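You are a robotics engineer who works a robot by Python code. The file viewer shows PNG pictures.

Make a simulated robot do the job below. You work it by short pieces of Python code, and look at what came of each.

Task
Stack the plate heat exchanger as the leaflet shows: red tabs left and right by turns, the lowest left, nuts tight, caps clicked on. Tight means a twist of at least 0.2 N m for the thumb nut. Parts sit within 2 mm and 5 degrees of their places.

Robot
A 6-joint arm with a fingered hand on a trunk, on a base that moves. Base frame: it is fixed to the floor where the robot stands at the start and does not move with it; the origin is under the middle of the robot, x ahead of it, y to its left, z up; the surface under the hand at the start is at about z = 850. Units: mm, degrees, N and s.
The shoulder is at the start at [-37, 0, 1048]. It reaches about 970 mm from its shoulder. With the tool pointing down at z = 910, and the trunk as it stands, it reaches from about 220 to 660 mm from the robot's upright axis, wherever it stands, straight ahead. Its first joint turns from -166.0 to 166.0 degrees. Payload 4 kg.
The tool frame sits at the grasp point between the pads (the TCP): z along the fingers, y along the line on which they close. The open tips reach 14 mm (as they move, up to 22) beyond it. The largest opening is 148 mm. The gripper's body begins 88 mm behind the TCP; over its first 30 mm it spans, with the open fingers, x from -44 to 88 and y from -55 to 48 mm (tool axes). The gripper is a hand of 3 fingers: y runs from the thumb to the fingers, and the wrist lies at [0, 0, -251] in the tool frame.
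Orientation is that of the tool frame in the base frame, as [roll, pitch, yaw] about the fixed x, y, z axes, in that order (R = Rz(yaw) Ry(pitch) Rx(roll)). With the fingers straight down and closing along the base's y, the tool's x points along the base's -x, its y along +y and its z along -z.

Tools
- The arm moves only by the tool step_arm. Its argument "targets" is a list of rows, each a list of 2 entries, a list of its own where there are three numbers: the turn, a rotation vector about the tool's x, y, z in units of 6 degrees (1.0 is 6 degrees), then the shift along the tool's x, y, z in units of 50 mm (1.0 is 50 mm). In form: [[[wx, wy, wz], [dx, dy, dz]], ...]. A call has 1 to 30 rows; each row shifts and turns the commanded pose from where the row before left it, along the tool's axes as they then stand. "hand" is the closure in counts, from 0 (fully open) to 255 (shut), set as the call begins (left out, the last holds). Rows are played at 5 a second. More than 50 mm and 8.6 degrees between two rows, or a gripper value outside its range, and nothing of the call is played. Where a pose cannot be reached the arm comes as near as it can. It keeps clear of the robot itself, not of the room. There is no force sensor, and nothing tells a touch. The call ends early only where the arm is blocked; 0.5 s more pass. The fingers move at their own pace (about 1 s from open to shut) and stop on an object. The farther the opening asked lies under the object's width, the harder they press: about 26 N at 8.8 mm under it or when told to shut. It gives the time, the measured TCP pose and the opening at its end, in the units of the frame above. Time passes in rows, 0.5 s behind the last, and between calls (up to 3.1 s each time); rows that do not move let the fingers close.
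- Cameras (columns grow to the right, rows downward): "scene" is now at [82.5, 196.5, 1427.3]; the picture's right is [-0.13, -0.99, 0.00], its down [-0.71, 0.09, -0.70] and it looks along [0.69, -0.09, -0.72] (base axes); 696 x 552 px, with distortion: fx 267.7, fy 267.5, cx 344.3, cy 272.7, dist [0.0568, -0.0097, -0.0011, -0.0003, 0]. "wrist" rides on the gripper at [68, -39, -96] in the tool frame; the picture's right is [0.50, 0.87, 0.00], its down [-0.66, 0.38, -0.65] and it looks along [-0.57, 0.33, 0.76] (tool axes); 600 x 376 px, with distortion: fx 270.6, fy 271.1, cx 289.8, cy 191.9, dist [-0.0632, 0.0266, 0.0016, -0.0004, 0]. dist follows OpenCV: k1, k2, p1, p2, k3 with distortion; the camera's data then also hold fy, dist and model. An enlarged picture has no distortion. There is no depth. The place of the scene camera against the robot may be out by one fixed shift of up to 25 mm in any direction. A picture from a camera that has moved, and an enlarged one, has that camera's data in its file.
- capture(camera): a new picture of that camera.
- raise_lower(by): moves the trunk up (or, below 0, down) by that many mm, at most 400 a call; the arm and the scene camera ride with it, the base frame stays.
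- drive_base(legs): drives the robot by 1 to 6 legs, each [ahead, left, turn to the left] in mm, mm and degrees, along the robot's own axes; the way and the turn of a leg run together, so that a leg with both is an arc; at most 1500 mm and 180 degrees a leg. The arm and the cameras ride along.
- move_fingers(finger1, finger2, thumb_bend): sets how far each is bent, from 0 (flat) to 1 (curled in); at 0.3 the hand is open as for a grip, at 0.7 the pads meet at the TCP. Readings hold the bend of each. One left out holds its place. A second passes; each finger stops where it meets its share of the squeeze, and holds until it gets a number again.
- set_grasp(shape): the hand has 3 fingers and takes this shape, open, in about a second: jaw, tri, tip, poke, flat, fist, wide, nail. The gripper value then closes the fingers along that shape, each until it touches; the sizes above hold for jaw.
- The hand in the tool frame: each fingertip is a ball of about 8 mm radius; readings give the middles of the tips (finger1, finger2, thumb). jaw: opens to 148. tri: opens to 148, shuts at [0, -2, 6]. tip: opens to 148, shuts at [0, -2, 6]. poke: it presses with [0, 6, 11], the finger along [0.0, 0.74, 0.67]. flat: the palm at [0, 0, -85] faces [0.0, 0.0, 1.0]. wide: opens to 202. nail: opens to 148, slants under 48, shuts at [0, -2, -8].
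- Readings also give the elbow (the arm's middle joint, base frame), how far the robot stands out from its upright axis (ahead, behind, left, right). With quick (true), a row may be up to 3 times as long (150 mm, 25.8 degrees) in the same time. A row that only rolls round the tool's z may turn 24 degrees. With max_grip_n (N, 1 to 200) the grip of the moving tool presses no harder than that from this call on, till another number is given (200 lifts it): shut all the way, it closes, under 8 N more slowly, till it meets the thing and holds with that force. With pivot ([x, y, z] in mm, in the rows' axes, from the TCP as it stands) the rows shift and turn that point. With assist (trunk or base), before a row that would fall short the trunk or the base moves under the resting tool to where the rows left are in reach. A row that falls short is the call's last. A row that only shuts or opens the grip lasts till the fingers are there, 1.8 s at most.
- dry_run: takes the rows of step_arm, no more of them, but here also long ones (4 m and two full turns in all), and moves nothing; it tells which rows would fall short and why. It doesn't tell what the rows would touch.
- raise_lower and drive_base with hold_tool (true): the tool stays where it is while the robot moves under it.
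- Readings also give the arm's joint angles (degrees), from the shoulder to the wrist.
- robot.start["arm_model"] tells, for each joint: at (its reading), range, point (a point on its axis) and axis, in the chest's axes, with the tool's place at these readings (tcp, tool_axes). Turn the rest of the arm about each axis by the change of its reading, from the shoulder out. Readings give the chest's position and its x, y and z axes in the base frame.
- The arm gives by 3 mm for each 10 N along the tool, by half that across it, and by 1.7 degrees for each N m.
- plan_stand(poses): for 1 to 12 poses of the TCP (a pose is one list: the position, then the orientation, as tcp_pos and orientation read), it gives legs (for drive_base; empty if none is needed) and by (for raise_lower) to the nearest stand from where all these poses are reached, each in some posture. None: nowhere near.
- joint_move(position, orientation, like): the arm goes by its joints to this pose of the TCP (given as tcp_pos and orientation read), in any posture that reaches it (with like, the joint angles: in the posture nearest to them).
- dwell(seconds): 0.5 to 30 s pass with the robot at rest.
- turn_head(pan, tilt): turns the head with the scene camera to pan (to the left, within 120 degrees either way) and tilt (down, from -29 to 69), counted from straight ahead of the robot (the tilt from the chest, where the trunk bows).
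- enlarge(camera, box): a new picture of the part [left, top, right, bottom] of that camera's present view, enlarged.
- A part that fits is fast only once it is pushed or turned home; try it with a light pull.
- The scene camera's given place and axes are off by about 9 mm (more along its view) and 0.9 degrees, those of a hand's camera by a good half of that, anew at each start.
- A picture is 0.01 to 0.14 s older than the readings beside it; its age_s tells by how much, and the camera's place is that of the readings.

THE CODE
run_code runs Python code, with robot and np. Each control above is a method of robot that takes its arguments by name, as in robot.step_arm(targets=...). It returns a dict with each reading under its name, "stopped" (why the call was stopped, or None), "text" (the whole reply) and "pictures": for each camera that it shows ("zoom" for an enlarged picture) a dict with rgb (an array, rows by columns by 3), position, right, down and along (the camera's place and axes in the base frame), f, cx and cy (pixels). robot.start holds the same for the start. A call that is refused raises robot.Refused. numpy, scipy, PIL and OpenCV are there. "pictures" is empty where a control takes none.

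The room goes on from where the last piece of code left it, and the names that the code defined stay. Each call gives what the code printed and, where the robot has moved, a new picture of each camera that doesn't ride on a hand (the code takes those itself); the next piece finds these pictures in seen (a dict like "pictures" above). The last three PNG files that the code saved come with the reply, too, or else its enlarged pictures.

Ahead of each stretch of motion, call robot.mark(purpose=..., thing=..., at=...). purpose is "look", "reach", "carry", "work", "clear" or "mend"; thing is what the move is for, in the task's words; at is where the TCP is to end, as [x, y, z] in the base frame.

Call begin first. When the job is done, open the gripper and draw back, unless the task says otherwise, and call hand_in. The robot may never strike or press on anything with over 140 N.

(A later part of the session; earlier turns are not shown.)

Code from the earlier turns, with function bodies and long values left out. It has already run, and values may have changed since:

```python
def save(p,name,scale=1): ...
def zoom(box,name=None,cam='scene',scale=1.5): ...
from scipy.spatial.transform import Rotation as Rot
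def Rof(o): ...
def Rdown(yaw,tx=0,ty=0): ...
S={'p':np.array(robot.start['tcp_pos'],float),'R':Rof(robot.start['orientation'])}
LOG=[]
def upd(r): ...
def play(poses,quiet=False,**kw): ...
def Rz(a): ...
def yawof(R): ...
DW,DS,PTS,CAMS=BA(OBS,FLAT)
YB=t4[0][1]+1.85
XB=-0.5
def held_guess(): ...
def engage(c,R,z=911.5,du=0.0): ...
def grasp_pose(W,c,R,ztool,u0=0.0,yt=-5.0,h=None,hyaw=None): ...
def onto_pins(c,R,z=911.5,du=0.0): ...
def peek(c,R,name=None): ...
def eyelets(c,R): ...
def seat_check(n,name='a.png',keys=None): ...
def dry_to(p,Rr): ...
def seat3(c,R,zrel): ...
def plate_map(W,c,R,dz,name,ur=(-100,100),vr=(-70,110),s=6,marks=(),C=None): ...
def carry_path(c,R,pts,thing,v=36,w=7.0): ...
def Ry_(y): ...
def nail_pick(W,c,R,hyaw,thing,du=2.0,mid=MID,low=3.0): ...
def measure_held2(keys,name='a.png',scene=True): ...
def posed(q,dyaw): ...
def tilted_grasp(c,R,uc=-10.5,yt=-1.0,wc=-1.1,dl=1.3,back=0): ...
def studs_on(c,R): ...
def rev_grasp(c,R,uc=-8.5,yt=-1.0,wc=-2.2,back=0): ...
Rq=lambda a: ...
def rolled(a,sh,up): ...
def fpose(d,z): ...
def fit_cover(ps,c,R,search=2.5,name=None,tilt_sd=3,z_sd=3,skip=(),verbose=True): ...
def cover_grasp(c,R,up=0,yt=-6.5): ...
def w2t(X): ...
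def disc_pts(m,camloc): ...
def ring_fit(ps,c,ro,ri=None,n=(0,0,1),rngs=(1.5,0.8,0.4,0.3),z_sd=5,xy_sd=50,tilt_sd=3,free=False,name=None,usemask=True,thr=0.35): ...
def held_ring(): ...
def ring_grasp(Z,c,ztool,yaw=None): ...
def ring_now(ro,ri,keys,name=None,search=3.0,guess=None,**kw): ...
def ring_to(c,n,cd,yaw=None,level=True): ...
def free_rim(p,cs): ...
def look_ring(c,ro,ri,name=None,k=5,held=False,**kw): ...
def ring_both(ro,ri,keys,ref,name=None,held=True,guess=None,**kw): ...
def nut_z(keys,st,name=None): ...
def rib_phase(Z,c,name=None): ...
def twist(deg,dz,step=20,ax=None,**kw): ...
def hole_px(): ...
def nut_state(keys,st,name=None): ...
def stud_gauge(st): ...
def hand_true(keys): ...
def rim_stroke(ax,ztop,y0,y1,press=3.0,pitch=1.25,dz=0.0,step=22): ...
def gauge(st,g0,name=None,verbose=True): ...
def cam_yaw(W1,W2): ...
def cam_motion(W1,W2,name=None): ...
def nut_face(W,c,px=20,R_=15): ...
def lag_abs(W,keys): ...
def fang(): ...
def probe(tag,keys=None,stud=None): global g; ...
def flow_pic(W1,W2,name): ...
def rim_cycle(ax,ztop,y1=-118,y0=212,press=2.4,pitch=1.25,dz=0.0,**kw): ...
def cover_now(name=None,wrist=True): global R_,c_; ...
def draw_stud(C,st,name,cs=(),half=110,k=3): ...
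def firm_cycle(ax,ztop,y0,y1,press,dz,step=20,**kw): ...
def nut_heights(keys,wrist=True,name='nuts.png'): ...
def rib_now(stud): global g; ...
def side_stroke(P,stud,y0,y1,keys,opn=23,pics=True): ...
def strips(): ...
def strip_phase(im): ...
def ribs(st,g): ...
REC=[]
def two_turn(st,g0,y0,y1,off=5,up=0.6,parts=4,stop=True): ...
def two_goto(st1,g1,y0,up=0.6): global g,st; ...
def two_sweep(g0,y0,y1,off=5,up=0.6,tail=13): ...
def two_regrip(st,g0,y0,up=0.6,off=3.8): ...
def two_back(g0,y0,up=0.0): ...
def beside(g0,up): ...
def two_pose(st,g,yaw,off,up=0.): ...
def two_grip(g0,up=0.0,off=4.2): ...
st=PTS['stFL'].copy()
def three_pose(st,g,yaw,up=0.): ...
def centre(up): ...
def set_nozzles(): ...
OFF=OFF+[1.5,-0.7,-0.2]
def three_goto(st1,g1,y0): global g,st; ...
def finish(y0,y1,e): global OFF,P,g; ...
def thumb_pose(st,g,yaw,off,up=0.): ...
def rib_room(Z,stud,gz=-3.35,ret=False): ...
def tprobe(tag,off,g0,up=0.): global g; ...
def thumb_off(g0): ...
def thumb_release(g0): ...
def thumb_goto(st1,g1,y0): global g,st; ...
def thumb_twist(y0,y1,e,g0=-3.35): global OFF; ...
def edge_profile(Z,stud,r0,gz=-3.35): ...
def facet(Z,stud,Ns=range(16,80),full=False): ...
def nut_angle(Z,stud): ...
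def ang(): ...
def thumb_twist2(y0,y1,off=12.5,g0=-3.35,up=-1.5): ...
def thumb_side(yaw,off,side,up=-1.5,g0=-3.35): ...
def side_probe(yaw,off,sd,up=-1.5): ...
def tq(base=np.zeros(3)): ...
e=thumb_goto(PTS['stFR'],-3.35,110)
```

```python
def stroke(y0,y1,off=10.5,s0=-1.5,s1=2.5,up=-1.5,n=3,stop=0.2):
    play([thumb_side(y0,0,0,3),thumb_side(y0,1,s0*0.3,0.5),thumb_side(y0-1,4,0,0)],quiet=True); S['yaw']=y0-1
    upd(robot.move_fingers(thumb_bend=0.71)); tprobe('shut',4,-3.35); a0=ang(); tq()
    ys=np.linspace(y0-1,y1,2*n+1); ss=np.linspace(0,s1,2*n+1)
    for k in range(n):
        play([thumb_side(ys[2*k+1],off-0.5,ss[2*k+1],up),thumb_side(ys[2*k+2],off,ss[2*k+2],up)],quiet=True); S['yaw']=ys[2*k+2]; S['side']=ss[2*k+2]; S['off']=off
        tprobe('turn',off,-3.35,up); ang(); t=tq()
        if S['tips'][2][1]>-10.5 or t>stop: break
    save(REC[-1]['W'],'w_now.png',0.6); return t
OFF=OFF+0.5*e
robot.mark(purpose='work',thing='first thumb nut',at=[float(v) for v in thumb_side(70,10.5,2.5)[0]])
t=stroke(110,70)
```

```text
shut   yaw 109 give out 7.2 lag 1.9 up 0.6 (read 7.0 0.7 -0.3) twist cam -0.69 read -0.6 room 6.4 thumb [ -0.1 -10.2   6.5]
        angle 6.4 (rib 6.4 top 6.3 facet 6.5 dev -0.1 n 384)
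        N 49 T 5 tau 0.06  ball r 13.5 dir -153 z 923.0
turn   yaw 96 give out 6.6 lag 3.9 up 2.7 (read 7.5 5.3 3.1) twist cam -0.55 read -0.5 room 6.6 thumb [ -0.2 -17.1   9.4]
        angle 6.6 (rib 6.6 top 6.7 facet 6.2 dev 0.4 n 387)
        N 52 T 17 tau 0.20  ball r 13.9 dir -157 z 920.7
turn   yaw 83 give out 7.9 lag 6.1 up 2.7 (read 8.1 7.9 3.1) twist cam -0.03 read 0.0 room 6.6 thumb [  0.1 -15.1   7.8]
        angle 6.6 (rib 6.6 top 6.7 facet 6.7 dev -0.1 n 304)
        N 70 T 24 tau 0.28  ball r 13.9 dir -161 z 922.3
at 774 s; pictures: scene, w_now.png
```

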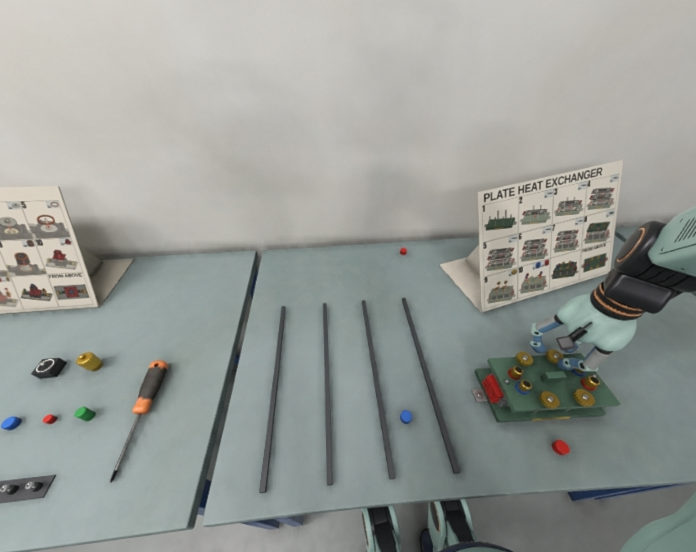

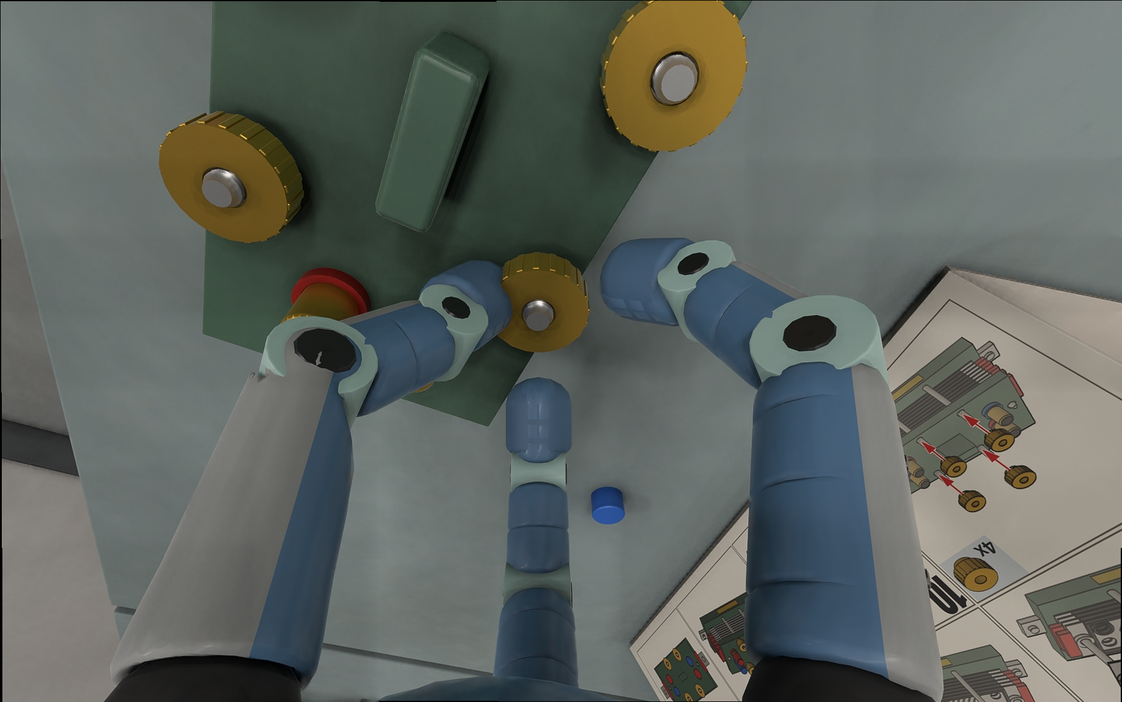

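```python
def ballframe():
    p=REC[-1]['p']; B=(p+S['R']@S['tips'][2]-st)[:2]; n=np.r_[B/np.linalg.norm(B),0]; return n,np.array([n[1],-n[0],0])   # outward normal, clockwise tangent
def push(dT,dN=0.,dz=0.,k=2):
    n,t=ballframe(); p0=S['p'].copy(); d=t*dT-n*dN+[0,0,dz]
    play([(p0+d*(i+1)/k,S['R']) for i in range(k)],quiet=True); tprobe('push',S['off'],-3.35,-1.5); a=ang(); return tq()
n,t=ballframe(); robot.mark(purpose='work',thing='first thumb nut',at=[float(v) for v in S['p']+4.5*t+1.5*n])
push(4.5,-1.5,k=3)
Z=zoom([190,70,370,183],cam='wrist'); save(Z,'z.png',2)
```

```text
push   yaw 83 give out 10.1 lag 3.7 up 2.2 (read 8.6 5.9 2.8) twist cam -0.03 read -0.2 room 6.5 thumb [ -0.4 -13.9   8.5]
        angle 6.5 (rib 6.5 top 6.5 facet 6.3 dev 0.2 n 376)
        N 60 T 43 tau 0.49  ball r 14.1 dir -170 z 921.0
at 775 s; pictures: scene, z.png
```

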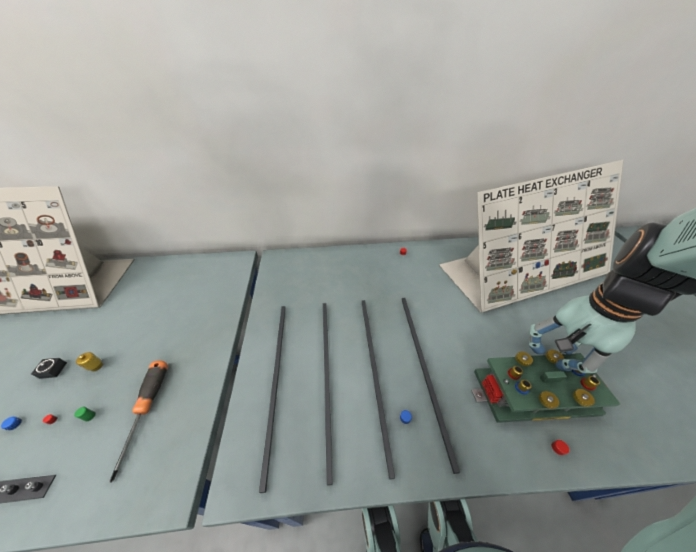

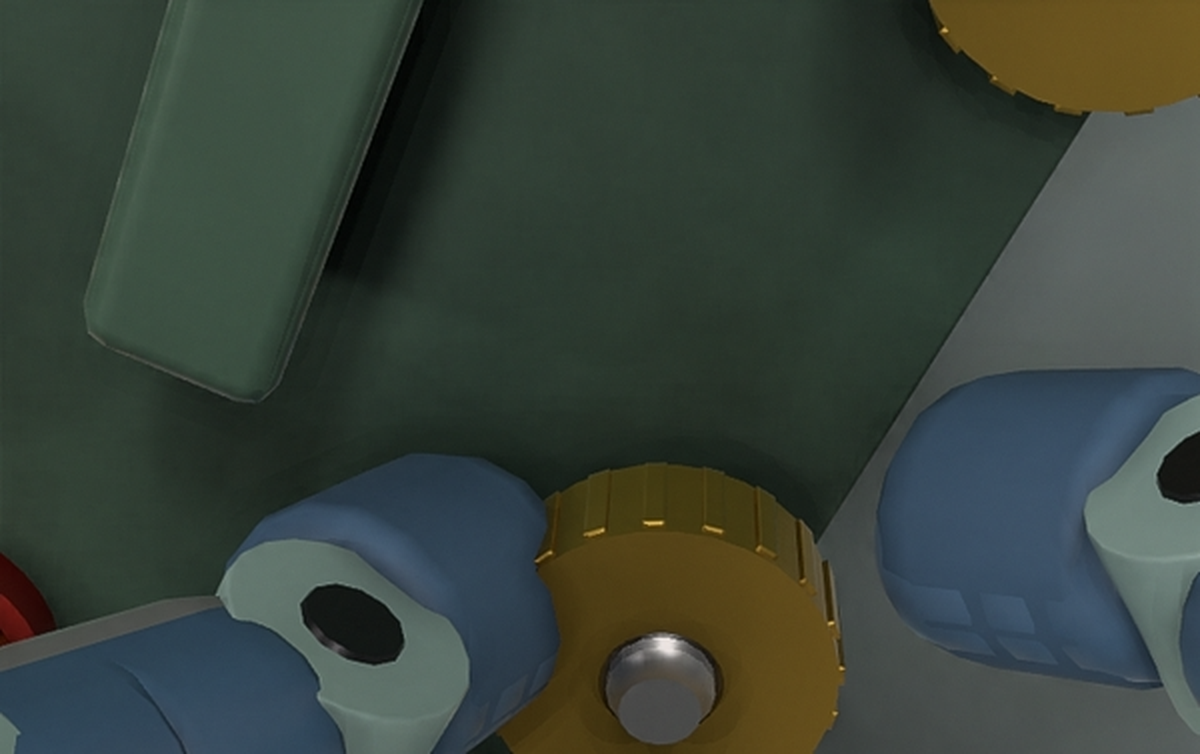

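```python
am=robot.start['arm_model']; 
try:
    for j in am['joints']: print(j)
except Exception as ex: print(am)
print([k for k in LOG[-1].keys()])
jk=[k for k in LOG[-1].keys() if 'joint' in k][0]
for L in LOG[-62:]:
    y=yawof(L['cR']); k=min(['stFL','stFR','stNL','stNR'],key=lambda k:np.linalg.norm(PTS[k][:2]-L['cp'][:2])); d=np.array(L['tcp_pos'])-L['cp']
    print('%.0f'%L['time_s'],k,'%.0f'%y,d.round(1),L[jk],L['fingertips'][2],L['bend'][2],Rot.from_matrix(Rof(L['orientation'])@L['cR'].T).as_rotvec(degrees=True).round(1))
```

```text
{'at': [20.39, -2.43, 0.0, 95.32, 3.66, 77.45, -110.89], 'range': [[-164.0, 164.0], [-84.0, 118.0], [0.0, 0.0], [2.0, 147.0], [-164.0, 164.0], [-115.0, 115.0], [-172.0, 172.0]], 'point': [[30.0, 0.0, -167.5], [30.0, 0.0, 0.0], [25.5, 1.7, 112.2], [50.7, -7.7, 375.7], [156.0, -46.9, 408.1], [376.0, -128.7, 396.2], [388.6, -128.7, 327.4]], 'axis': [[0.0, 0.0, -1.0], [0.3485, 0.9373, 0.0], [0.0, 0.0, 0.0], [0.3485, 0.9373, 0.0], [0.9361, -0.348, -0.0503], [0.3508, 0.9343, 0.0638], [0.1792, -0.0001, -0.9838]], 'slides': [False, False, False, False, False, False, False], 'tcp': [421.0, -128.7, 149.6], 'tool_axes': [[-0.9838, 0.0, -0.1792], [0.0, 1.0, -0.0001], [0.1792, -0.0001, -0.9838]]}
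['cp', 'cR', 'stopped', 'time_s', 'tcp_pos', 'orientation', 'gripper_width', 'shape', 'bend', 'fingertips', 'joint angles', 'elbow', "joints allow a turn about the tool's z of", 'trunk travel left (down, up)', 'robot x, y, heading', 'stands out', 'chest position', 'chest axes', 'head pan, tilt']
678 stNR -117 [ 1.4  1.9 -3.8] [49.0, -0.8, 0.0, 133.2, 12.3, 41.2, 149.7] [-0.6, -18.2, 5.2] 0.63 [ 0.1 -0.4 -0.7]
680 stNR -117 [-0.3  0.6 -2.8] [49.2, -0.7, 0.0, 133.1, 12.1, 41.4, 149.9] [-0.3, -23.4, 4.5] 0.61 [ 0.1 -0.3 -0.8]
681 stNR -89 [ 0.2 -0.2 -3.5] [49.0, -0.6, 0.0, 132.8, 11.9, 41.6, 121.9] [-0.3, -23.4, 4.5] 0.61 [ 0.1  0.  -0.6]
681 stNR -89 [ 1.3 -0.7 -3. ] [49.9, -1.0, 0.0, 133.4, 12.2, 41.5, 120.9] [0.0, -23.4, 5.9] 0.62 [ 0.1 -0.2 -0.8]
683 stNR -89 [ 6.8 -1.7 -2.6] [49.7, -0.9, 0.0, 133.1, 12.7, 41.3, 120.8] [0.4, -13.8, 6.8] 0.68 [-0.1 -0.5 -0.8]
684 stNR -89 [ 9.4 -1.9 -0.4] [50.3, -1.4, 0.0, 133.5, 13.2, 41.2, 119.8] [0.4, -14.9, 9.2] 0.69 [-0.3 -0.9 -0.8]
685 stNR -96 [ 9.  -1.8 -0.8] [50.3, -1.8, 0.0, 134.1, 13.3, 40.4, 126.6] [-0.2, -17.7, 9.2] 0.68 [-0.7 -1.3 -0.7]
686 stNR -103 [ 8.1 -1.1  0.1] [50.2, -1.9, 0.0, 134.1, 13.3, 41.0, 133.8] [0.5, -18.2, 8.4] 0.68 [-0.4 -1.  -0.7]
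687 stNR -110 [ 8.3  0.6 -0.5] [49.9, -2.1, 0.0, 134.4, 13.2, 40.7, 140.8] [0.5, -18.2, 8.4] 0.68 [-0.4 -1.2 -0.3]
692 stNR -117 [8.2 0.5 0.8] [49.6, -2.2, 0.0, 134.5, 13.4, 40.5, 148.1] [-0.3, -16.8, 8.5] 0.68 [-0.5 -1.3 -0.4]
698 stNR -124 [8.6 0.7 1. ] [49.5, -2.4, 0.0, 134.7, 13.5, 40.6, 155.0] [-0.2, -18.2, 8.8] 0.68 [-0.3 -1.4 -0.3]
699 stNR -115 [ 4.6  0.6 -2.8] [49.0, -0.7, 0.0, 132.7, 12.4, 41.5, 147.7] [1.1, -10.9, 7.2] 0.7 [ 0.  -0.4 -0.7]
700 stNR -115 [ 0.   0.6 -3.3] [49.3, -0.6, 0.0, 132.8, 12.0, 41.7, 147.9] [0.6, -23.2, 5.9] 0.62 [ 0.2 -0.2 -0.8]
702 stNL -73 [ 0.6  1.2 -3.4] [40.4, -7.9, 0.0, 138.4, 10.0, 42.0, 116.3] [0.6, -23.2, 5.9] 0.62 [-0.1 -0.1 -0.8]
703 stNL -74 [ 1.2  0.3 -3.9] [41.3, -6.8, 0.0, 139.3, 10.7, 40.2, 115.6] [-0.1, -24.4, 5.8] 0.62 [ 0.  -0.1 -0.8]
704 stNL -74 [ 6.4  0.3 -2.9] [40.9, -6.7, 0.0, 139.1, 11.1, 39.9, 115.6] [-0.9, -13.1, 6.4] 0.68 [ 0.1 -0.4 -0.7]
705 stNL -85 [ 9.  -0.3  0.3] [41.9, -7.8, 0.0, 139.9, 11.8, 39.5, 125.4] [0.2, -16.4, 9.8] 0.69 [-0.3 -1.2 -0.8]
707 stNL -97 [10.1 -0.3  0.2] [41.5, -7.8, 0.0, 140.0, 11.6, 39.7, 137.3] [-0.1, -16.1, 8.8] 0.68 [-0.2 -0.9 -0.8]
708 stNL -108 [10.7  0.3  0.4] [40.8, -8.2, 0.0, 140.4, 11.4, 39.0, 149.3] [0.2, -14.6, 8.8] 0.68 [-0.6 -1.3 -0.5]
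709 stNL -115 [10.   1.1 -1.4] [40.6, -8.2, 0.0, 140.4, 11.3, 39.3, 156.3] [-0.2, -15.7, 9.1] 0.68 [-0.4 -1.  -0.3]
710 stNL -94 [ 9.5 -0.5  0.3] [41.6, -7.8, 0.0, 140.0, 11.7, 39.5, 134.6] [-0.2, -15.7, 9.1] 0.68 [-0.2 -1.  -0.8]
711 stNL -87 [ 9.2 -1.8  0.4] [41.7, -7.6, 0.0, 139.8, 11.5, 39.5, 127.8] [-0.2, -15.7, 9.1] 0.68 [-0.5 -1.  -1. ]
712 stNL -79 [ 9.1 -2.   0.7] [42.1, -7.3, 0.0, 139.5, 11.8, 39.8, 119.5] [-0.2, -15.7, 9.1] 0.68 [-0.1 -0.9 -1.2]
713 stNL -114 [10.5  1.7  0.5] [40.6, -8.0, 0.0, 140.2, 11.5, 39.5, 155.4] [0.1, -14.8, 7.7] 0.69 [-0.4 -1.1 -0.4]
714 stNL -105 [ 6.9  0.7 -2.5] [40.0, -6.7, 0.0, 138.8, 10.6, 39.7, 147.9] [-0.2, -8.9, 6.4] 0.7 [-0.4 -0.5 -0.7]
715 stNL -105 [ 0.7  1.  -2.6] [40.2, -6.9, 0.0, 139.2, 10.3, 40.0, 147.8] [0.1, -24.0, 6.0] 0.62 [-0.2 -0.3 -0.6]
718 stFL 88 [-0.5 -0.2 -3.9] [33.1, -0.1, 0.0, 127.6, 8.4, 43.9, -36.1] [0.0, -22.7, 6.3] 0.62 [-0.  -0.3 -0.9]
719 stFL 87 [ 0.6  0.9 -2.6] [32.6, 1.6, 0.0, 127.2, 8.5, 42.6, -34.7] [0.0, -24.5, 6.1] 0.62 [-0.  -0.3 -0.7]
720 stFL 87 [-0.7 -1.  -0.5] [32.6, 1.5, 0.0, 127.0, 8.1, 43.1, -34.4] [0.1, -17.5, 9.0] 0.68 [-0.   0.  -0.7]
721 stFL 74 [-2.6 -2.5  0.8] [32.3, 2.4, 0.0, 125.5, 7.1, 44.1, -20.9] [-0.3, -22.4, 9.7] 0.67 [-0.2  0.7 -0.3]
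722 stFL 61 [-3.4  0.7  0.8] [32.9, 2.5, 0.0, 125.6, 8.0, 44.1, -9.1] [0.6, -20.3, 10.4] 0.67 [ 0.2  0.4 -0.4]
723 stFL 48 [-4.4  1.2  1.3] [33.3, 2.6, 0.0, 125.4, 8.2, 44.4, 3.7] [-0.1, -21.2, 9.9] 0.67 [ 0.4  0.4 -0.5]
724 stFL 57 [-1.3 -0.8 -1.3] [32.8, 1.2, 0.0, 127.5, 8.0, 42.9, -4.5] [0.5, -14.8, 8.2] 0.68 [-0.2  0.1 -0.8]
725 stFL 57 [-0.5 -2.  -3.3] [32.7, 1.3, 0.0, 127.8, 8.0, 42.2, -4.6] [0.1, -23.5, 5.7] 0.62 [-0.3 -0.1 -1. ]
726 stFL 88 [ 1.2 -2.4 -3.2] [32.9, 0.7, 0.0, 127.5, 8.3, 43.0, -36.2] [0.1, -23.5, 5.7] 0.62 [-0.2 -0.4 -0.5]
728 stFL 87 [ 1.  -1.8 -3.5] [32.6, 1.6, 0.0, 127.1, 8.2, 42.5, -34.7] [0.1, -23.5, 5.7] 0.62 [-0.  -0.3 -0.6]
728 stFL 87 [-1.1 -2.6 -1.2] [32.7, 1.5, 0.0, 127.0, 8.0, 42.9, -34.7] [-0.9, -17.8, 8.5] 0.68 [-0.2 -0.2 -0.7]
730 stFL 74 [-3.  -2.8  1.2] [32.4, 2.6, 0.0, 125.4, 7.4, 44.2, -21.2] [0.2, -21.7, 9.2] 0.67 [ 0.1  0.7 -0.4]
736 stFL 61 [-3.6 -0.3  0.5] [32.9, 2.4, 0.0, 125.6, 7.9, 44.0, -8.7] [0.0, -21.3, 9.9] 0.67 [ 0.2  0.3 -0.7]
737 stFL 48 [-4.7 -2.8  0.6] [33.5, 2.7, 0.0, 125.4, 8.2, 44.4, 3.0] [0.6, -22.1, 9.7] 0.67 [ 0.4  0.6 -0.2]
744 stFL 57 [-1.2 -3.8 -1.4] [33.0, 1.3, 0.0, 127.3, 7.9, 43.1, -4.7] [-0.4, -15.8, 8.5] 0.68 [-0.1  0.2 -0.9]
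745 stFL 57 [ 0.4 -0.6 -3.3] [32.7, 1.3, 0.0, 127.7, 8.1, 42.4, -4.6] [0.3, -23.3, 6.1] 0.62 [-0.3 -0.1 -0.9]
746 stFL 89 [ 0.7 -1.7 -3.3] [32.9, 0.8, 0.0, 127.3, 8.0, 43.4, -36.9] [0.3, -21.4, 6.0] 0.62 [-0.1  0.1 -0.6]
747 stFL 87 [-0.4 -1.2 -4.3] [32.5, 1.8, 0.0, 126.8, 8.0, 42.9, -34.4] [-0.9, -24.1, 5.4] 0.62 [-0.1  0.  -0.7]
748 stFL 87 [-1.8 -1.4 -1. ] [32.5, 1.7, 0.0, 126.6, 7.7, 43.4, -34.2] [0.3, -18.2, 9.2] 0.68 [ 0.   0.3 -0.7]
749 stFL 75 [-4.2 -1.8  1.6] [32.3, 2.8, 0.0, 125.0, 7.4, 44.6, -22.2] [-0.6, -22.7, 10.9] 0.66 [ 0.2  0.8 -0.5]
750 stFL 64 [-3.5  0.3  1.4] [32.5, 2.7, 0.0, 125.1, 7.5, 44.3, -11.0] [-0.6, -22.7, 10.9] 0.66 [ 0.   0.7 -0.5]
751 stFL 52 [-5.4 -1.3  1.7] [33.1, 2.8, 0.0, 125.0, 7.5, 44.4, 0.1] [0.0, -24.1, 11.0] 0.67 [ 0.2  0.6 -0.4]
754 stFL 52 [-4.4 -3.3  2.4] [32.9, 2.9, 0.0, 124.9, 7.4, 44.6, 0.4] [0.0, -24.1, 11.0] 0.66 [ 0.   0.9 -0.4]
755 stFL 52 [-5.6 -4.9  2.5] [32.8, 3.0, 0.0, 124.7, 7.5, 44.8, 0.2] [0.0, -24.1, 11.0] 0.66 [ 0.3  0.9 -0.3]
756 stFL 52 [-7.4 -7.8  1.7] [32.7, 2.9, 0.0, 124.8, 7.6, 44.8, 0.0] [0.0, -24.1, 11.0] 0.66 [0.6 0.7 0.1]
759 stFL 52 [-3.2  0.4  0.6] [33.8, 2.7, 0.0, 125.3, 8.1, 44.3, -0.9] [0.2, -22.1, 10.4] 0.67 [ 0.2  0.5 -0.6]
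761 stFL 52 [-7.4 -4.5  0.4] [32.7, 2.9, 0.0, 124.8, 7.5, 44.8, 0.3] [0.0, -24.2, 10.6] 0.66 [ 0.3  0.9 -0.1]
762 stFL 52 [-8.4 -6.1  0.2] [32.7, 3.1, 0.0, 124.6, 7.6, 44.9, 0.0] [0.0, -24.2, 10.6] 0.66 [0.7 0.9 0.1]
765 stFL 52 [-2.  -4.3 -1.6] [33.1, 1.4, 0.0, 127.2, 8.0, 43.2, -0.2] [0.5, -15.2, 9.0] 0.68 [-0.   0.3 -0.6]
766 stFL 52 [-1.2 -2.6 -2.4] [33.0, 1.5, 0.0, 127.4, 8.4, 42.8, -0.7] [0.5, -24.1, 4.9] 0.61 [ 0.2 -0.1 -0.4]
768 stFR 110 [ 0.9 -0.8 -3.1] [41.1, 5.0, 0.0, 121.7, 9.8, 45.8, -67.0] [0.5, -24.1, 4.9] 0.61 [ 0.  -0.3 -0.7]
769 stFR 109 [ 0.6 -0.7 -3.8] [40.5, 6.2, 0.0, 121.7, 9.8, 44.3, -65.4] [0.5, -24.1, 4.9] 0.61 [ 0.  -0.4 -0.8]
770 stFR 109 [-5.4 -3.5 -3.1] [40.9, 6.2, 0.0, 121.9, 9.3, 44.5, -65.5] [-0.1, -10.2, 6.5] 0.7 [-0.1  0.1 -0.6]
771 stFR 96 [-5.9 -6.6  0.3] [40.1, 6.9, 0.0, 120.4, 8.5, 45.5, -51.3] [-0.2, -17.1, 9.4] 0.68 [-0.1  0.6 -0.5]
773 stFR 83 [-8.  -7.4  0.3] [40.3, 6.8, 0.0, 120.6, 8.1, 45.2, -38.7] [0.1, -15.1, 7.8] 0.68 [-0.5  0.6 -0. ]
775 stFR 83 [-8.3 -5.4 -0. ] [40.2, 6.3, 0.0, 121.4, 8.7, 45.1, -38.8] [-0.4, -13.9, 8.5] 0.69 [-0.   0.5 -0.2]
at 775 s; pictures: none, as the robot has not moved
```

```python
J_=am
ax0=np.array(J_['axis']); pt0=np.array(J_['point']); q0=np.array(J_['at']); tcp0=np.array(J_['tcp']); idx=[0,1,3,4,5,6]
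def fkJ(L):
    q=np.array(L['joint angles']); Rc=np.array(L['chest axes']).T; pc=np.array(L['chest position'])
    R=np.eye(3); t=np.zeros(3); A=[];P=[]
    for i in idx:
        a=R@ax0[i]; p=R@pt0[i]+t; A.append(Rc@a); P.append(Rc@p+pc)
        D=Rot.from_rotvec(a/np.linalg.norm(a)*np.radians(q[i]-q0[i])).as_matrix(); R=D@R; t=D@(t-p)+p
    tcp=Rc@(R@tcp0+t)+pc; A=np.array(A); P=np.array(P); return tcp,A,P
rows=[]
for L in LOG[-52:]:
    tcp,A,P=fkJ(L); J=np.vstack([np.cross(A,tcp-P).T,A.T]); d=np.array(L['tcp_pos'])-L['cp']; w=Rot.from_matrix(Rof(L['orientation'])@L['cR'].T).as_rotvec()
    dq=np.degrees(np.linalg.solve(J,np.r_[d,w])); k=min(['stFL','stFR','stNL','stNR'],key=lambda k:np.linalg.norm(PTS[k][:2]-L['cp'][:2]))
    rows.append((L,dq,k)); print('%.0f'%L['time_s'],k,'%.0f'%yawof(L['cR']),dq.round(2),'fk err',(tcp-L['tcp_pos']).round(0),L['fingertips'][2],L['chest position'])
```

```text
698 stNR -124 [-0.61 -0.13 -0.12  1.37 -0.83 -0.09] fk err [ 1. -0.  0.] [-0.2, -18.2, 8.8] [106.0, 329.8, 1054.2]
699 stNR -115 [-0.5   0.47 -0.05  0.6  -0.72  0.68] fk err [ 1. -1.  0.] [1.1, -10.9, 7.2] [105.2, 329.0, 1053.0]
700 stNR -115 [ 0.09  0.37  0.29  0.63 -0.56  0.15] fk err [ 1. -2. -0.] [0.6, -23.2, 5.9] [103.1, 328.7, 1052.8]
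702 stNL -73 [-0.33  0.28  0.39  0.14 -0.84  0.94] fk err [ 0. -1. -0.] [0.6, -23.2, 5.9] [103.0, 328.8, 1052.8]
703 stNL -74 [-0.23  0.57  0.19  0.27 -0.83  0.73] fk err [-0. -1.  0.] [-0.1, -24.4, 5.8] [103.2, 328.6, 1052.9]
704 stNL -74 [-0.68  0.85 -0.42  0.53 -0.69  0.91] fk err [-1.  1.  0.] [-0.9, -13.1, 6.4] [103.9, 329.8, 1054.1]
705 stNL -85 [-0.69  0.21 -0.37  0.97 -0.97  0.71] fk err [-0. -0.  1.] [0.2, -16.4, 9.8] [104.2, 329.9, 1054.2]
707 stNL -97 [-0.98  0.5  -0.74  0.57 -0.65  1.38] fk err [-1. -1. -1.] [-0.1, -16.1, 8.8] [105.2, 328.7, 1053.2]
708 stNL -108 [-1.21  0.14 -0.37  0.52 -1.26  1.31] fk err [ 0. -1. -1.] [0.2, -14.6, 8.8] [105.3, 329.1, 1053.2]
709 stNL -115 [-1.25  0.44 -0.31  0.6  -1.27  1.05] fk err [-0. -0.  2.] [-0.2, -15.7, 9.1] [105.0, 330.2, 1054.5]
710 stNL -94 [-0.77  0.43 -0.64  0.78 -0.68  0.98] fk err [-0. -1. -1.] [-0.2, -15.7, 9.1] [104.5, 328.9, 1053.2]
711 stNL -87 [-0.7   0.37 -0.59  0.55 -0.9   1.28] fk err [ 1.  0. -1.] [-0.2, -15.7, 9.1] [104.7, 328.9, 1053.2]
712 stNL -79 [-0.48  0.52 -0.81  0.82 -0.5   1.08] fk err [ 0. -0. -1.] [-0.2, -15.7, 9.1] [104.6, 328.5, 1053.2]
713 stNL -114 [-1.32  0.13 -0.41  0.58 -0.97  1.28] fk err [ 0. -1. -2.] [0.1, -14.8, 7.7] [105.1, 330.0, 1052.7]
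714 stNL -105 [-1.04  0.55 -0.2   0.09 -1.1   1.61] fk err [ 0. -2. -1.] [-0.2, -8.9, 6.4] [104.7, 328.1, 1053.2]
715 stNL -105 [-0.3   0.12  0.42  0.17 -0.88  0.7 ] fk err [ 0.  1. -0.] [0.1, -24.0, 6.0] [102.5, 329.2, 1053.7]
718 stFL 88 [ 0.12  0.24  0.53  0.39 -0.99  0.42] fk err [ 1. -0.  2.] [0.0, -22.7, 6.3] [102.5, 329.2, 1053.7]
719 stFL 87 [-0.12  0.13  0.37  0.31 -0.75  0.54] fk err [-1. -1.  0.] [0.0, -24.5, 6.1] [102.5, 329.2, 1053.7]
720 stFL 87 [ 0.19  0.05  0.05  0.06 -0.08  0.46] fk err [-0.  0.  1.] [0.1, -17.5, 9.0] [102.0, 329.4, 1054.4]
721 stFL 74 [ 0.2   0.07 -0.25 -0.83  0.62  0.71] fk err [-1.  1.  2.] [-0.3, -22.4, 9.7] [101.4, 329.6, 1053.9]
722 stFL 61 [ 0.19 -0.21  0.14 -0.08  0.58  0.28] fk err [-1. -1.  0.] [0.6, -20.3, 10.4] [100.8, 329.6, 1053.3]
723 stFL 48 [ 0.33 -0.34  0.24  0.1   0.73  0.12] fk err [ 1. -1.  0.] [-0.1, -21.2, 9.9] [100.9, 329.6, 1053.2]
724 stFL 57 [ 0.06  0.06  0.21 -0.24 -0.27  0.89] fk err [1. 0. 0.] [0.5, -14.8, 8.2] [102.7, 329.6, 1053.4]
725 stFL 57 [ 0.12  0.29  0.33 -0.15 -0.92  0.93] fk err [1. 1. 0.] [0.1, -23.5, 5.7] [102.9, 329.4, 1053.4]
726 stFL 88 [ 0.2   0.4   0.16  0.24 -0.98  0.08] fk err [0. 2. 0.] [0.1, -23.5, 5.7] [102.9, 329.4, 1053.4]
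728 stFL 87 [ 0.22  0.48  0.11  0.39 -0.81  0.04] fk err [-0. -0.  1.] [0.1, -23.5, 5.7] [102.7, 329.4, 1053.4]
728 stFL 87 [ 0.39  0.06  0.21  0.05 -0.51  0.25] fk err [-1. -0. -0.] [-0.9, -17.8, 8.5] [101.3, 329.0, 1053.0]
730 stFL 74 [ 0.46  0.12 -0.38 -0.44  0.92  0.28] fk err [-1.  1. -1.] [0.2, -21.7, 9.2] [100.8, 329.1, 1053.0]
736 stFL 61 [ 0.36 -0.18  0.18 -0.01  0.43  0.35] fk err [-0. -2.  0.] [0.0, -21.3, 9.9] [100.9, 328.8, 1052.9]
737 stFL 48 [ 0.81  0.07 -0.13  0.05  0.85 -0.63] fk err [ 0.  1. -0.] [0.6, -22.1, 9.7] [101.0, 328.9, 1052.9]
744 stFL 57 [ 0.48  0.37 -0.16 -0.17 -0.07  0.53] fk err [ 0. -0.  1.] [-0.4, -15.8, 8.5] [102.1, 328.1, 1054.5]
745 stFL 57 [-0.15  0.28  0.31 -0.2  -0.92  1.15] fk err [ 1. -1. -0.] [0.3, -23.3, 6.1] [104.2, 329.2, 1053.1]
746 stFL 89 [ 0.02  0.58 -0.08 -0.13 -0.47  0.62] fk err [1. 0. 1.] [0.3, -21.4, 6.0] [104.2, 329.2, 1053.1]
747 stFL 87 [ 0.07  0.49  0.26  0.   -0.79  0.56] fk err [ 2. -1.  2.] [-0.9, -24.1, 5.4] [104.0, 329.2, 1053.1]
748 stFL 87 [ 0.23  0.17  0.   -0.17  0.1   0.58] fk err [ 2. -2.  0.] [0.3, -18.2, 9.2] [103.4, 328.5, 1053.5]
749 stFL 75 [ 0.47 -0.04 -0.22 -0.37  1.05  0.36] fk err [1. 0. 1.] [-0.6, -22.7, 10.9] [101.6, 329.2, 1055.0]
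750 stFL 64 [ 0.03 -0.23  0.03 -0.6   0.74  0.89] fk err [ 1. -0. -1.] [-0.6, -22.7, 10.9] [101.5, 330.0, 1052.7]
751 stFL 52 [ 0.58 -0.29  0.11 -0.2   0.84 -0.02] fk err [ 2. -1. -1.] [0.0, -24.1, 11.0] [101.2, 329.5, 1052.6]
754 stFL 52 [ 0.57 -0.05 -0.37 -0.65  1.18  0.34] fk err [-2. -0. -0.] [0.0, -24.1, 11.0] [99.8, 328.6, 1054.0]
755 stFL 52 [ 1.04  0.05 -0.47 -0.29  1.43 -0.48] fk err [ 0. -0.  0.] [0.0, -24.1, 11.0] [101.3, 328.6, 1054.5]
756 stFL 52 [ 1.79  0.17 -0.38  0.29  1.3  -2.06] fk err [0. 2. 1.] [0.0, -24.1, 11.0] [101.1, 328.3, 1054.5]
759 stFL 52 [ 0.21 -0.14  0.09 -0.12  0.57  0.49] fk err [ 1. -0.  1.] [0.2, -22.1, 10.4] [102.6, 329.4, 1053.5]
761 stFL 52 [ 1.1   0.06 -0.02 -0.22  0.98 -0.83] fk err [ 0. -1.  1.] [0.0, -24.2, 10.6] [99.9, 327.5, 1053.2]
762 stFL 52 [ 1.63  0.21 -0.13  0.29  1.19 -1.93] fk err [ 0. -1.  1.] [0.0, -24.2, 10.6] [99.4, 327.1, 1053.2]
765 stFL 52 [ 0.63  0.42 -0.17 -0.13  0.02  0.05] fk err [ 1. -1.  1.] [0.5, -15.2, 9.0] [102.2, 327.3, 1053.8]
766 stFL 52 [ 0.58  0.35  0.11  0.49 -0.38 -0.57] fk err [ 1. -2. -0.] [0.5, -24.1, 4.9] [102.6, 327.3, 1053.8]
768 stFR 110 [ 0.09  0.34  0.17  0.43 -0.7   0.25] fk err [-2.  1.  0.] [0.5, -24.1, 4.9] [101.9, 329.4, 1053.9]
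769 stFR 109 [ 0.14  0.36  0.31  0.6  -0.9   0.15] fk err [-1. -1.  2.] [0.5, -24.1, 4.9] [101.9, 329.4, 1053.9]
770 stFR 109 [ 0.79  0.14  0.59  0.07 -0.67 -0.31] fk err [-0. -2. -1.] [-0.1, -10.2, 6.5] [101.6, 327.3, 1052.4]
771 stFR 96 [ 1.05  0.24 -0.25 -0.48  0.51 -0.2 ] fk err [ 1. -1. -1.] [-0.2, -17.1, 9.4] [101.2, 326.8, 1052.5]
773 stFR 83 [ 1.12 -0.06  0.21 -0.88 -0.01 -0.49] fk err [-0. -1. -0.] [0.1, -15.1, 7.8] [100.8, 326.6, 1053.3]
775 stFR 83 [ 1.2  -0.06  0.29 -0.32  0.25 -0.78] fk err [ 0. -1. -0.] [-0.4, -13.9, 8.5] [100.3, 326.5, 1053.3]
at 775 s; pictures: none, as the robot has not moved
```

```python
n,t=ballframe(); robot.mark(purpose='work',thing='first thumb nut',at=[float(v) for v in S['p']-9*t])
P_FRmax=S['p'].copy()
push(-7.5,0,k=3)
push(-2.5,0,k=2)
tprobe('again',S['off'],-3.35,-1.5); ang(); tq()
Z=zoom([190,70,370,183],cam='wrist'); save(Z,'z.png',2)
```

```text
push   yaw 83 give out 8.9 lag 4.8 up 2.2 (read 9.4 1.3 2.2) twist cam -0.58 read -0.7 room 7.9 thumb [ -0.1 -13.7   8.2]
        angle 25.9 (rib 7.9 top 8.0 facet 3.1 dev 0.3 n 342)
        N 55 T -3 tau -0.03  ball r 13.1 dir -165 z 921.4
push   yaw 83 give out 4.7 lag 13.0 up 0.5 (read 6.3 5.9 2.9) twist cam -0.16 read -0.5 room 14.5 thumb [ -0.1 -13.8   8.1]
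        angle 50.5 (rib 14.5 top 14.7 facet 5.3 dev 0.2 n 357)
        N 64 T 4 tau 0.05  ball r 15.3 dir -129 z 919.7
again  yaw 83 give out 4.7 lag 13.0 up 0.5 (read 6.3 5.9 2.9) twist cam -0.16 read -0.5 room 11.1 thumb [ -0.1 -13.8   8.1]
        angle 83.1 (rib 11.1 top 11.4 facet 4.1 dev 0.2 n 404)
        N 64 T 4 tau 0.05  ball r 15.3 dir -129 z 919.7
at 778 s; pictures: scene, z.png
```

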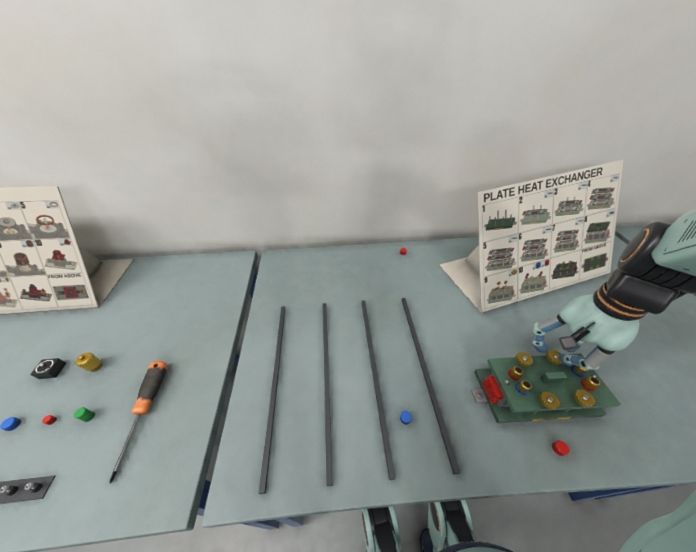

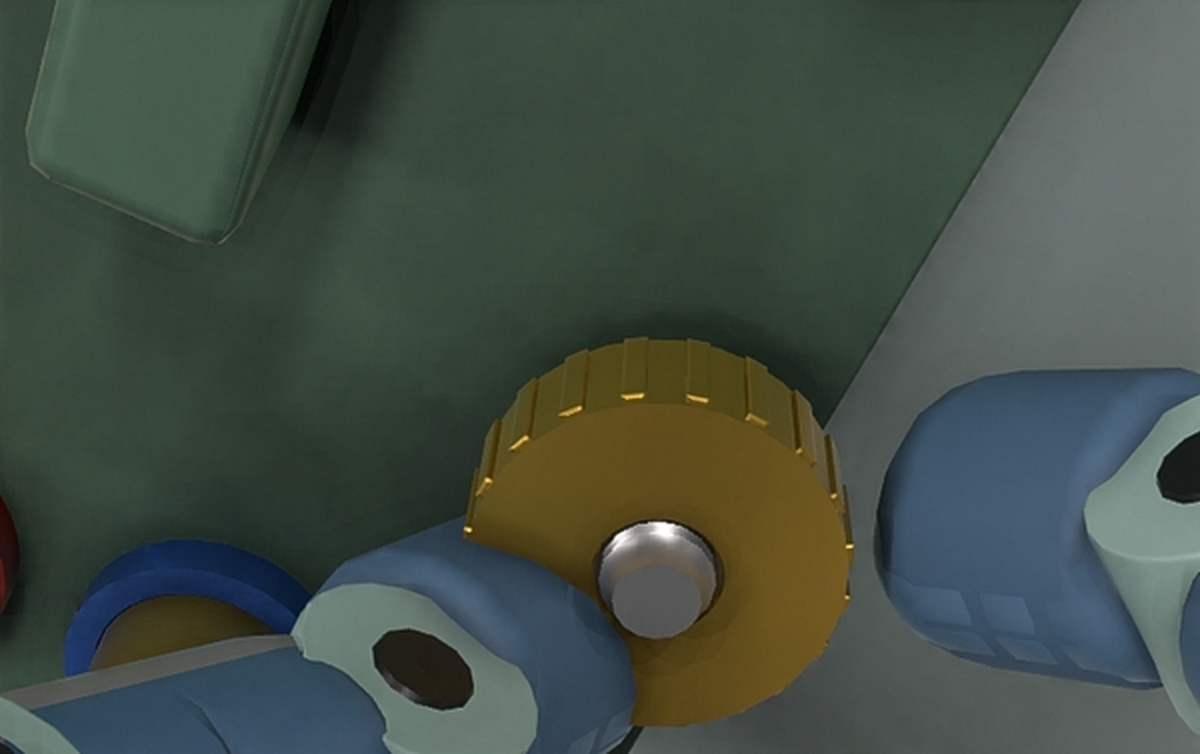

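```python
def B0_now():
    return (S['p']+S['R']@[XB,YB,0]+OFF+S['R']@S['tips'][2]-st)[:2]
def probe2(tag='p'):
    import io,contextlib
    with contextlib.redirect_stdout(io.StringIO()): tprobe(tag,S['off'],-3.35,-1.5)
    a=ang(); t=tq(); B0=B0_now(); print('        t %.1f thumb %s B0 r %.1f dir %.0f'%(S['r']['time_s'],S['tips'][2],np.hypot(*B0),np.degrees(np.arctan2(B0[1],B0[0])))); return a,t
def arc_to(rho,phi,k=4):
    B0=B0_now(); r0=np.hypot(*B0); f0=np.degrees(np.arctan2(B0[1],B0[0])); df=(phi-f0+180)%360-180; p0=S['p'].copy(); ps=[]
    for i in range(1,k+1):
        r=r0+(rho-r0)*i/k; f=np.radians(f0+df*i/k); ps.append((p0+np.r_[r*np.array([np.cos(f),np.sin(f)])-B0,0],S['R']))
    return ps
probe2()
ps=arc_to(7.0,-185,5)
robot.mark(purpose='mend',thing='first thumb nut',at=[float(v) for v in ps[-1][0]])
play(ps,quiet=True); probe2(); probe2()
```

```text
angle 83.1 (rib 11.1 top 11.4 facet 4.1 dev 0.2 n 407)
        N 64 T 4 tau 0.05  ball r 15.3 dir -129 z 919.7
        t 777.2 thumb [ -0.1 -13.8   8.1] B0 r 5.7 dir -135
        angle 80.7 (rib 8.7 top 8.9 facet 1.6 dev 0.3 n 455)
        N 85 T -1 tau -0.01  ball r 13.0 dir -110 z 922.0
        t 779.7 thumb [-0.1 -6.7  5.3] B0 r 0.3 dir -74
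        angle 80.6 (rib 8.6 top 8.8 facet 1.5 dev 0.3 n 457)
        N 85 T -1 tau -0.01  ball r 13.0 dir -110 z 922.0
        t 779.7 thumb [-0.1 -6.7  5.3] B0 r 0.3 dir -74
at 780 s; pictures: scene, 7629_zoom.png, 7630_zoom.png, 7631_zoom.png
```

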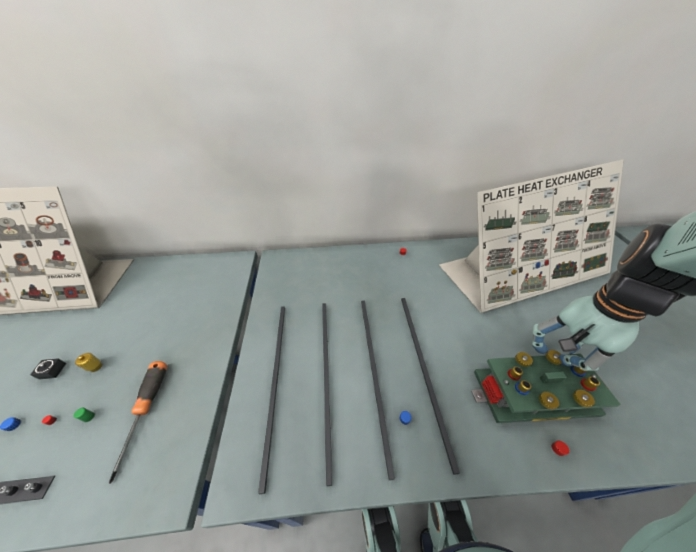

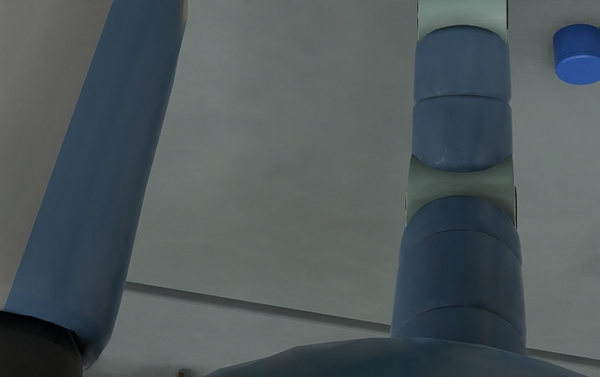

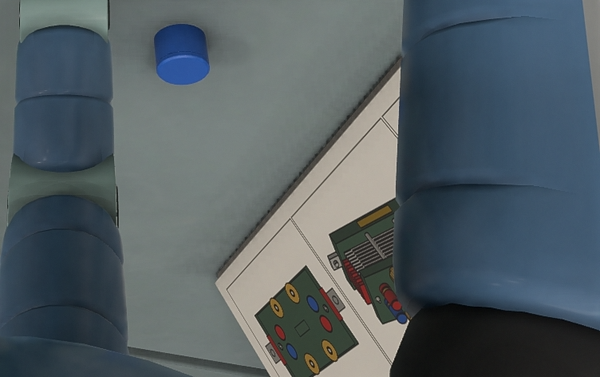

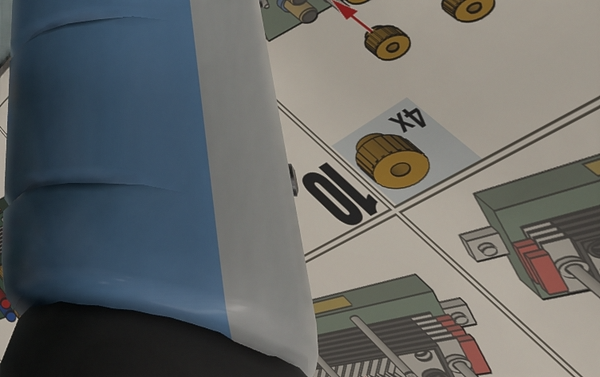

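```python
robot.mark(purpose='mend',thing='first thumb nut',at=[float(v) for v in S['p']])
upd(robot.move_fingers(thumb_bend=0.66)); probe2(); probe2()
Z=zoom([190,70,370,183],cam='wrist'); save(Z,'z.png',2)
```

```text
angle 21.9 (rib 3.9 top 4.4 facet 10.6 dev 0.0 n 289)
        N 19 T 6 tau 0.07  ball r 15.1 dir 176 z 921.1
        t 781.0 thumb [  0.3 -19.1   8. ] B0 r 12.3 dir 172
        angle 21.1 (rib 3.1 top 3.2 facet 9.6 dev 0.2 n 283)
        N 18 T 6 tau 0.07  ball r 15.0 dir 177 z 921.0
        t 781.0 thumb [  0.3 -19.1   8. ] B0 r 12.3 dir 172
at 782 s; pictures: scene, z.png
```

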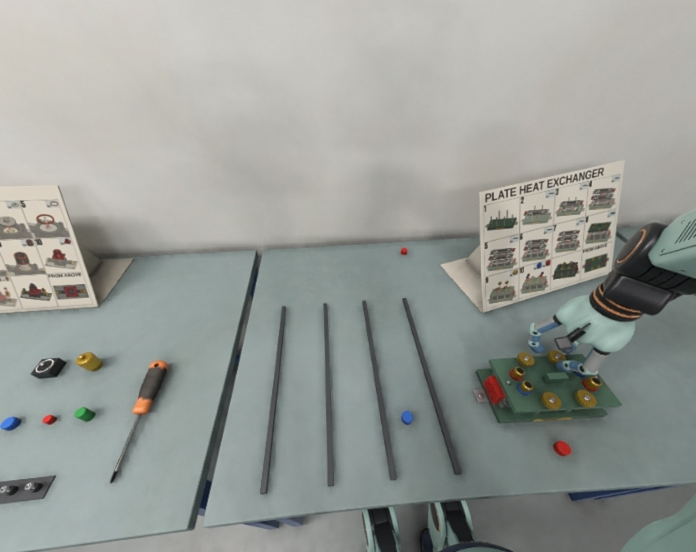

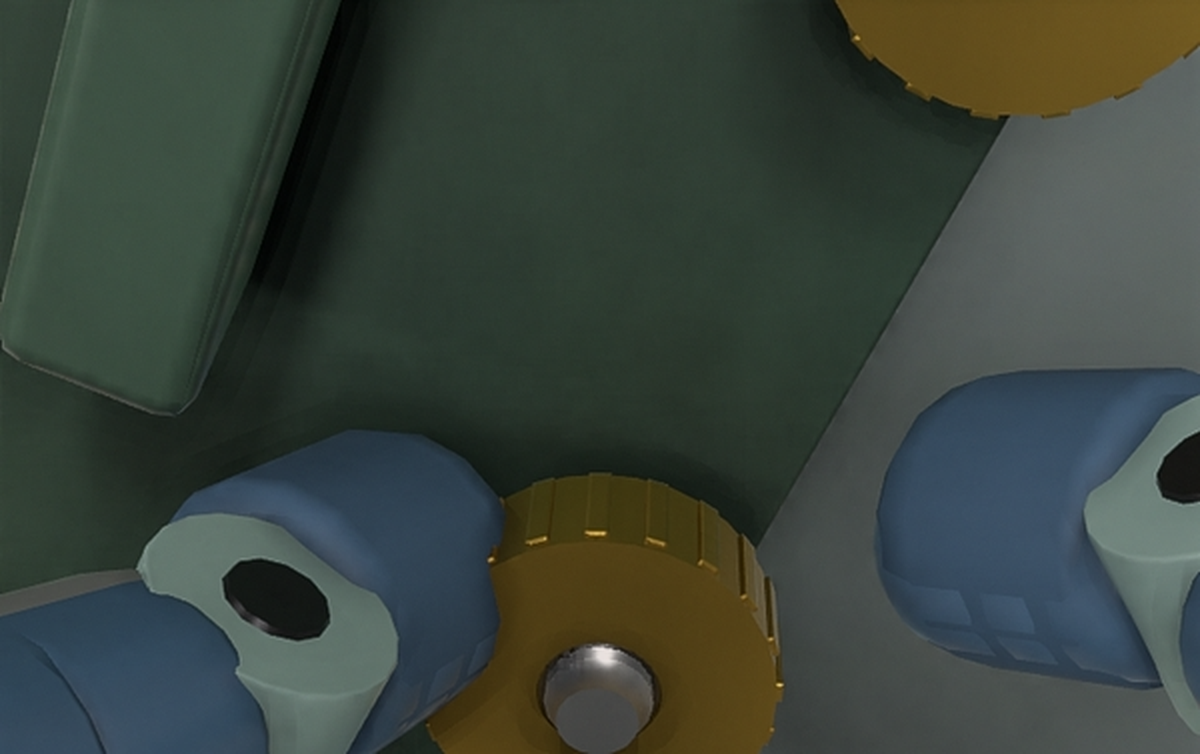

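```python
def pose_B0(rho,phi,yaw,tip=None,z=None):
    R=Rdown(yaw); tip=S['tips'][2] if tip is None else np.array(tip); f=np.radians(phi)
    p=st+[rho*np.cos(f),rho*np.sin(f),0]-R@tip-R@[XB,YB,0]-OFF; p[2]=S['p'][2] if z is None else z; return p,R
ps=[pose_B0(12,170,88),pose_B0(11.5,166,93),pose_B0(11,160,98)]
robot.mark(purpose='mend',thing='first thumb nut',at=[float(v) for v in ps[-1][0]])
play(ps,quiet=True); S['yaw']=98; probe2()
upd(robot.move_fingers(thumb_bend=0.70)); probe2()
Z=zoom([190,70,370,183],cam='wrist'); save(Z,'z.png',2)
```

```text
angle 9.5 (rib 9.5 top 9.4 facet 9.4 dev 0.1 n 232)
        N 23 T -2 tau -0.02  ball r 14.6 dir 166 z 920.7
        t 783.2 thumb [ -0.9 -19.8   8.4] B0 r 11.1 dir 167
        angle 6.5 (rib 6.5 top 6.5 facet 6.1 dev 0.5 n 189)
        N 53 T 10 tau 0.12  ball r 14.5 dir 155 z 921.6
        t 785.1 thumb [  0.  -14.1   7.9] B0 r 6.8 dir 142
at 786 s; pictures: scene, z.png
```

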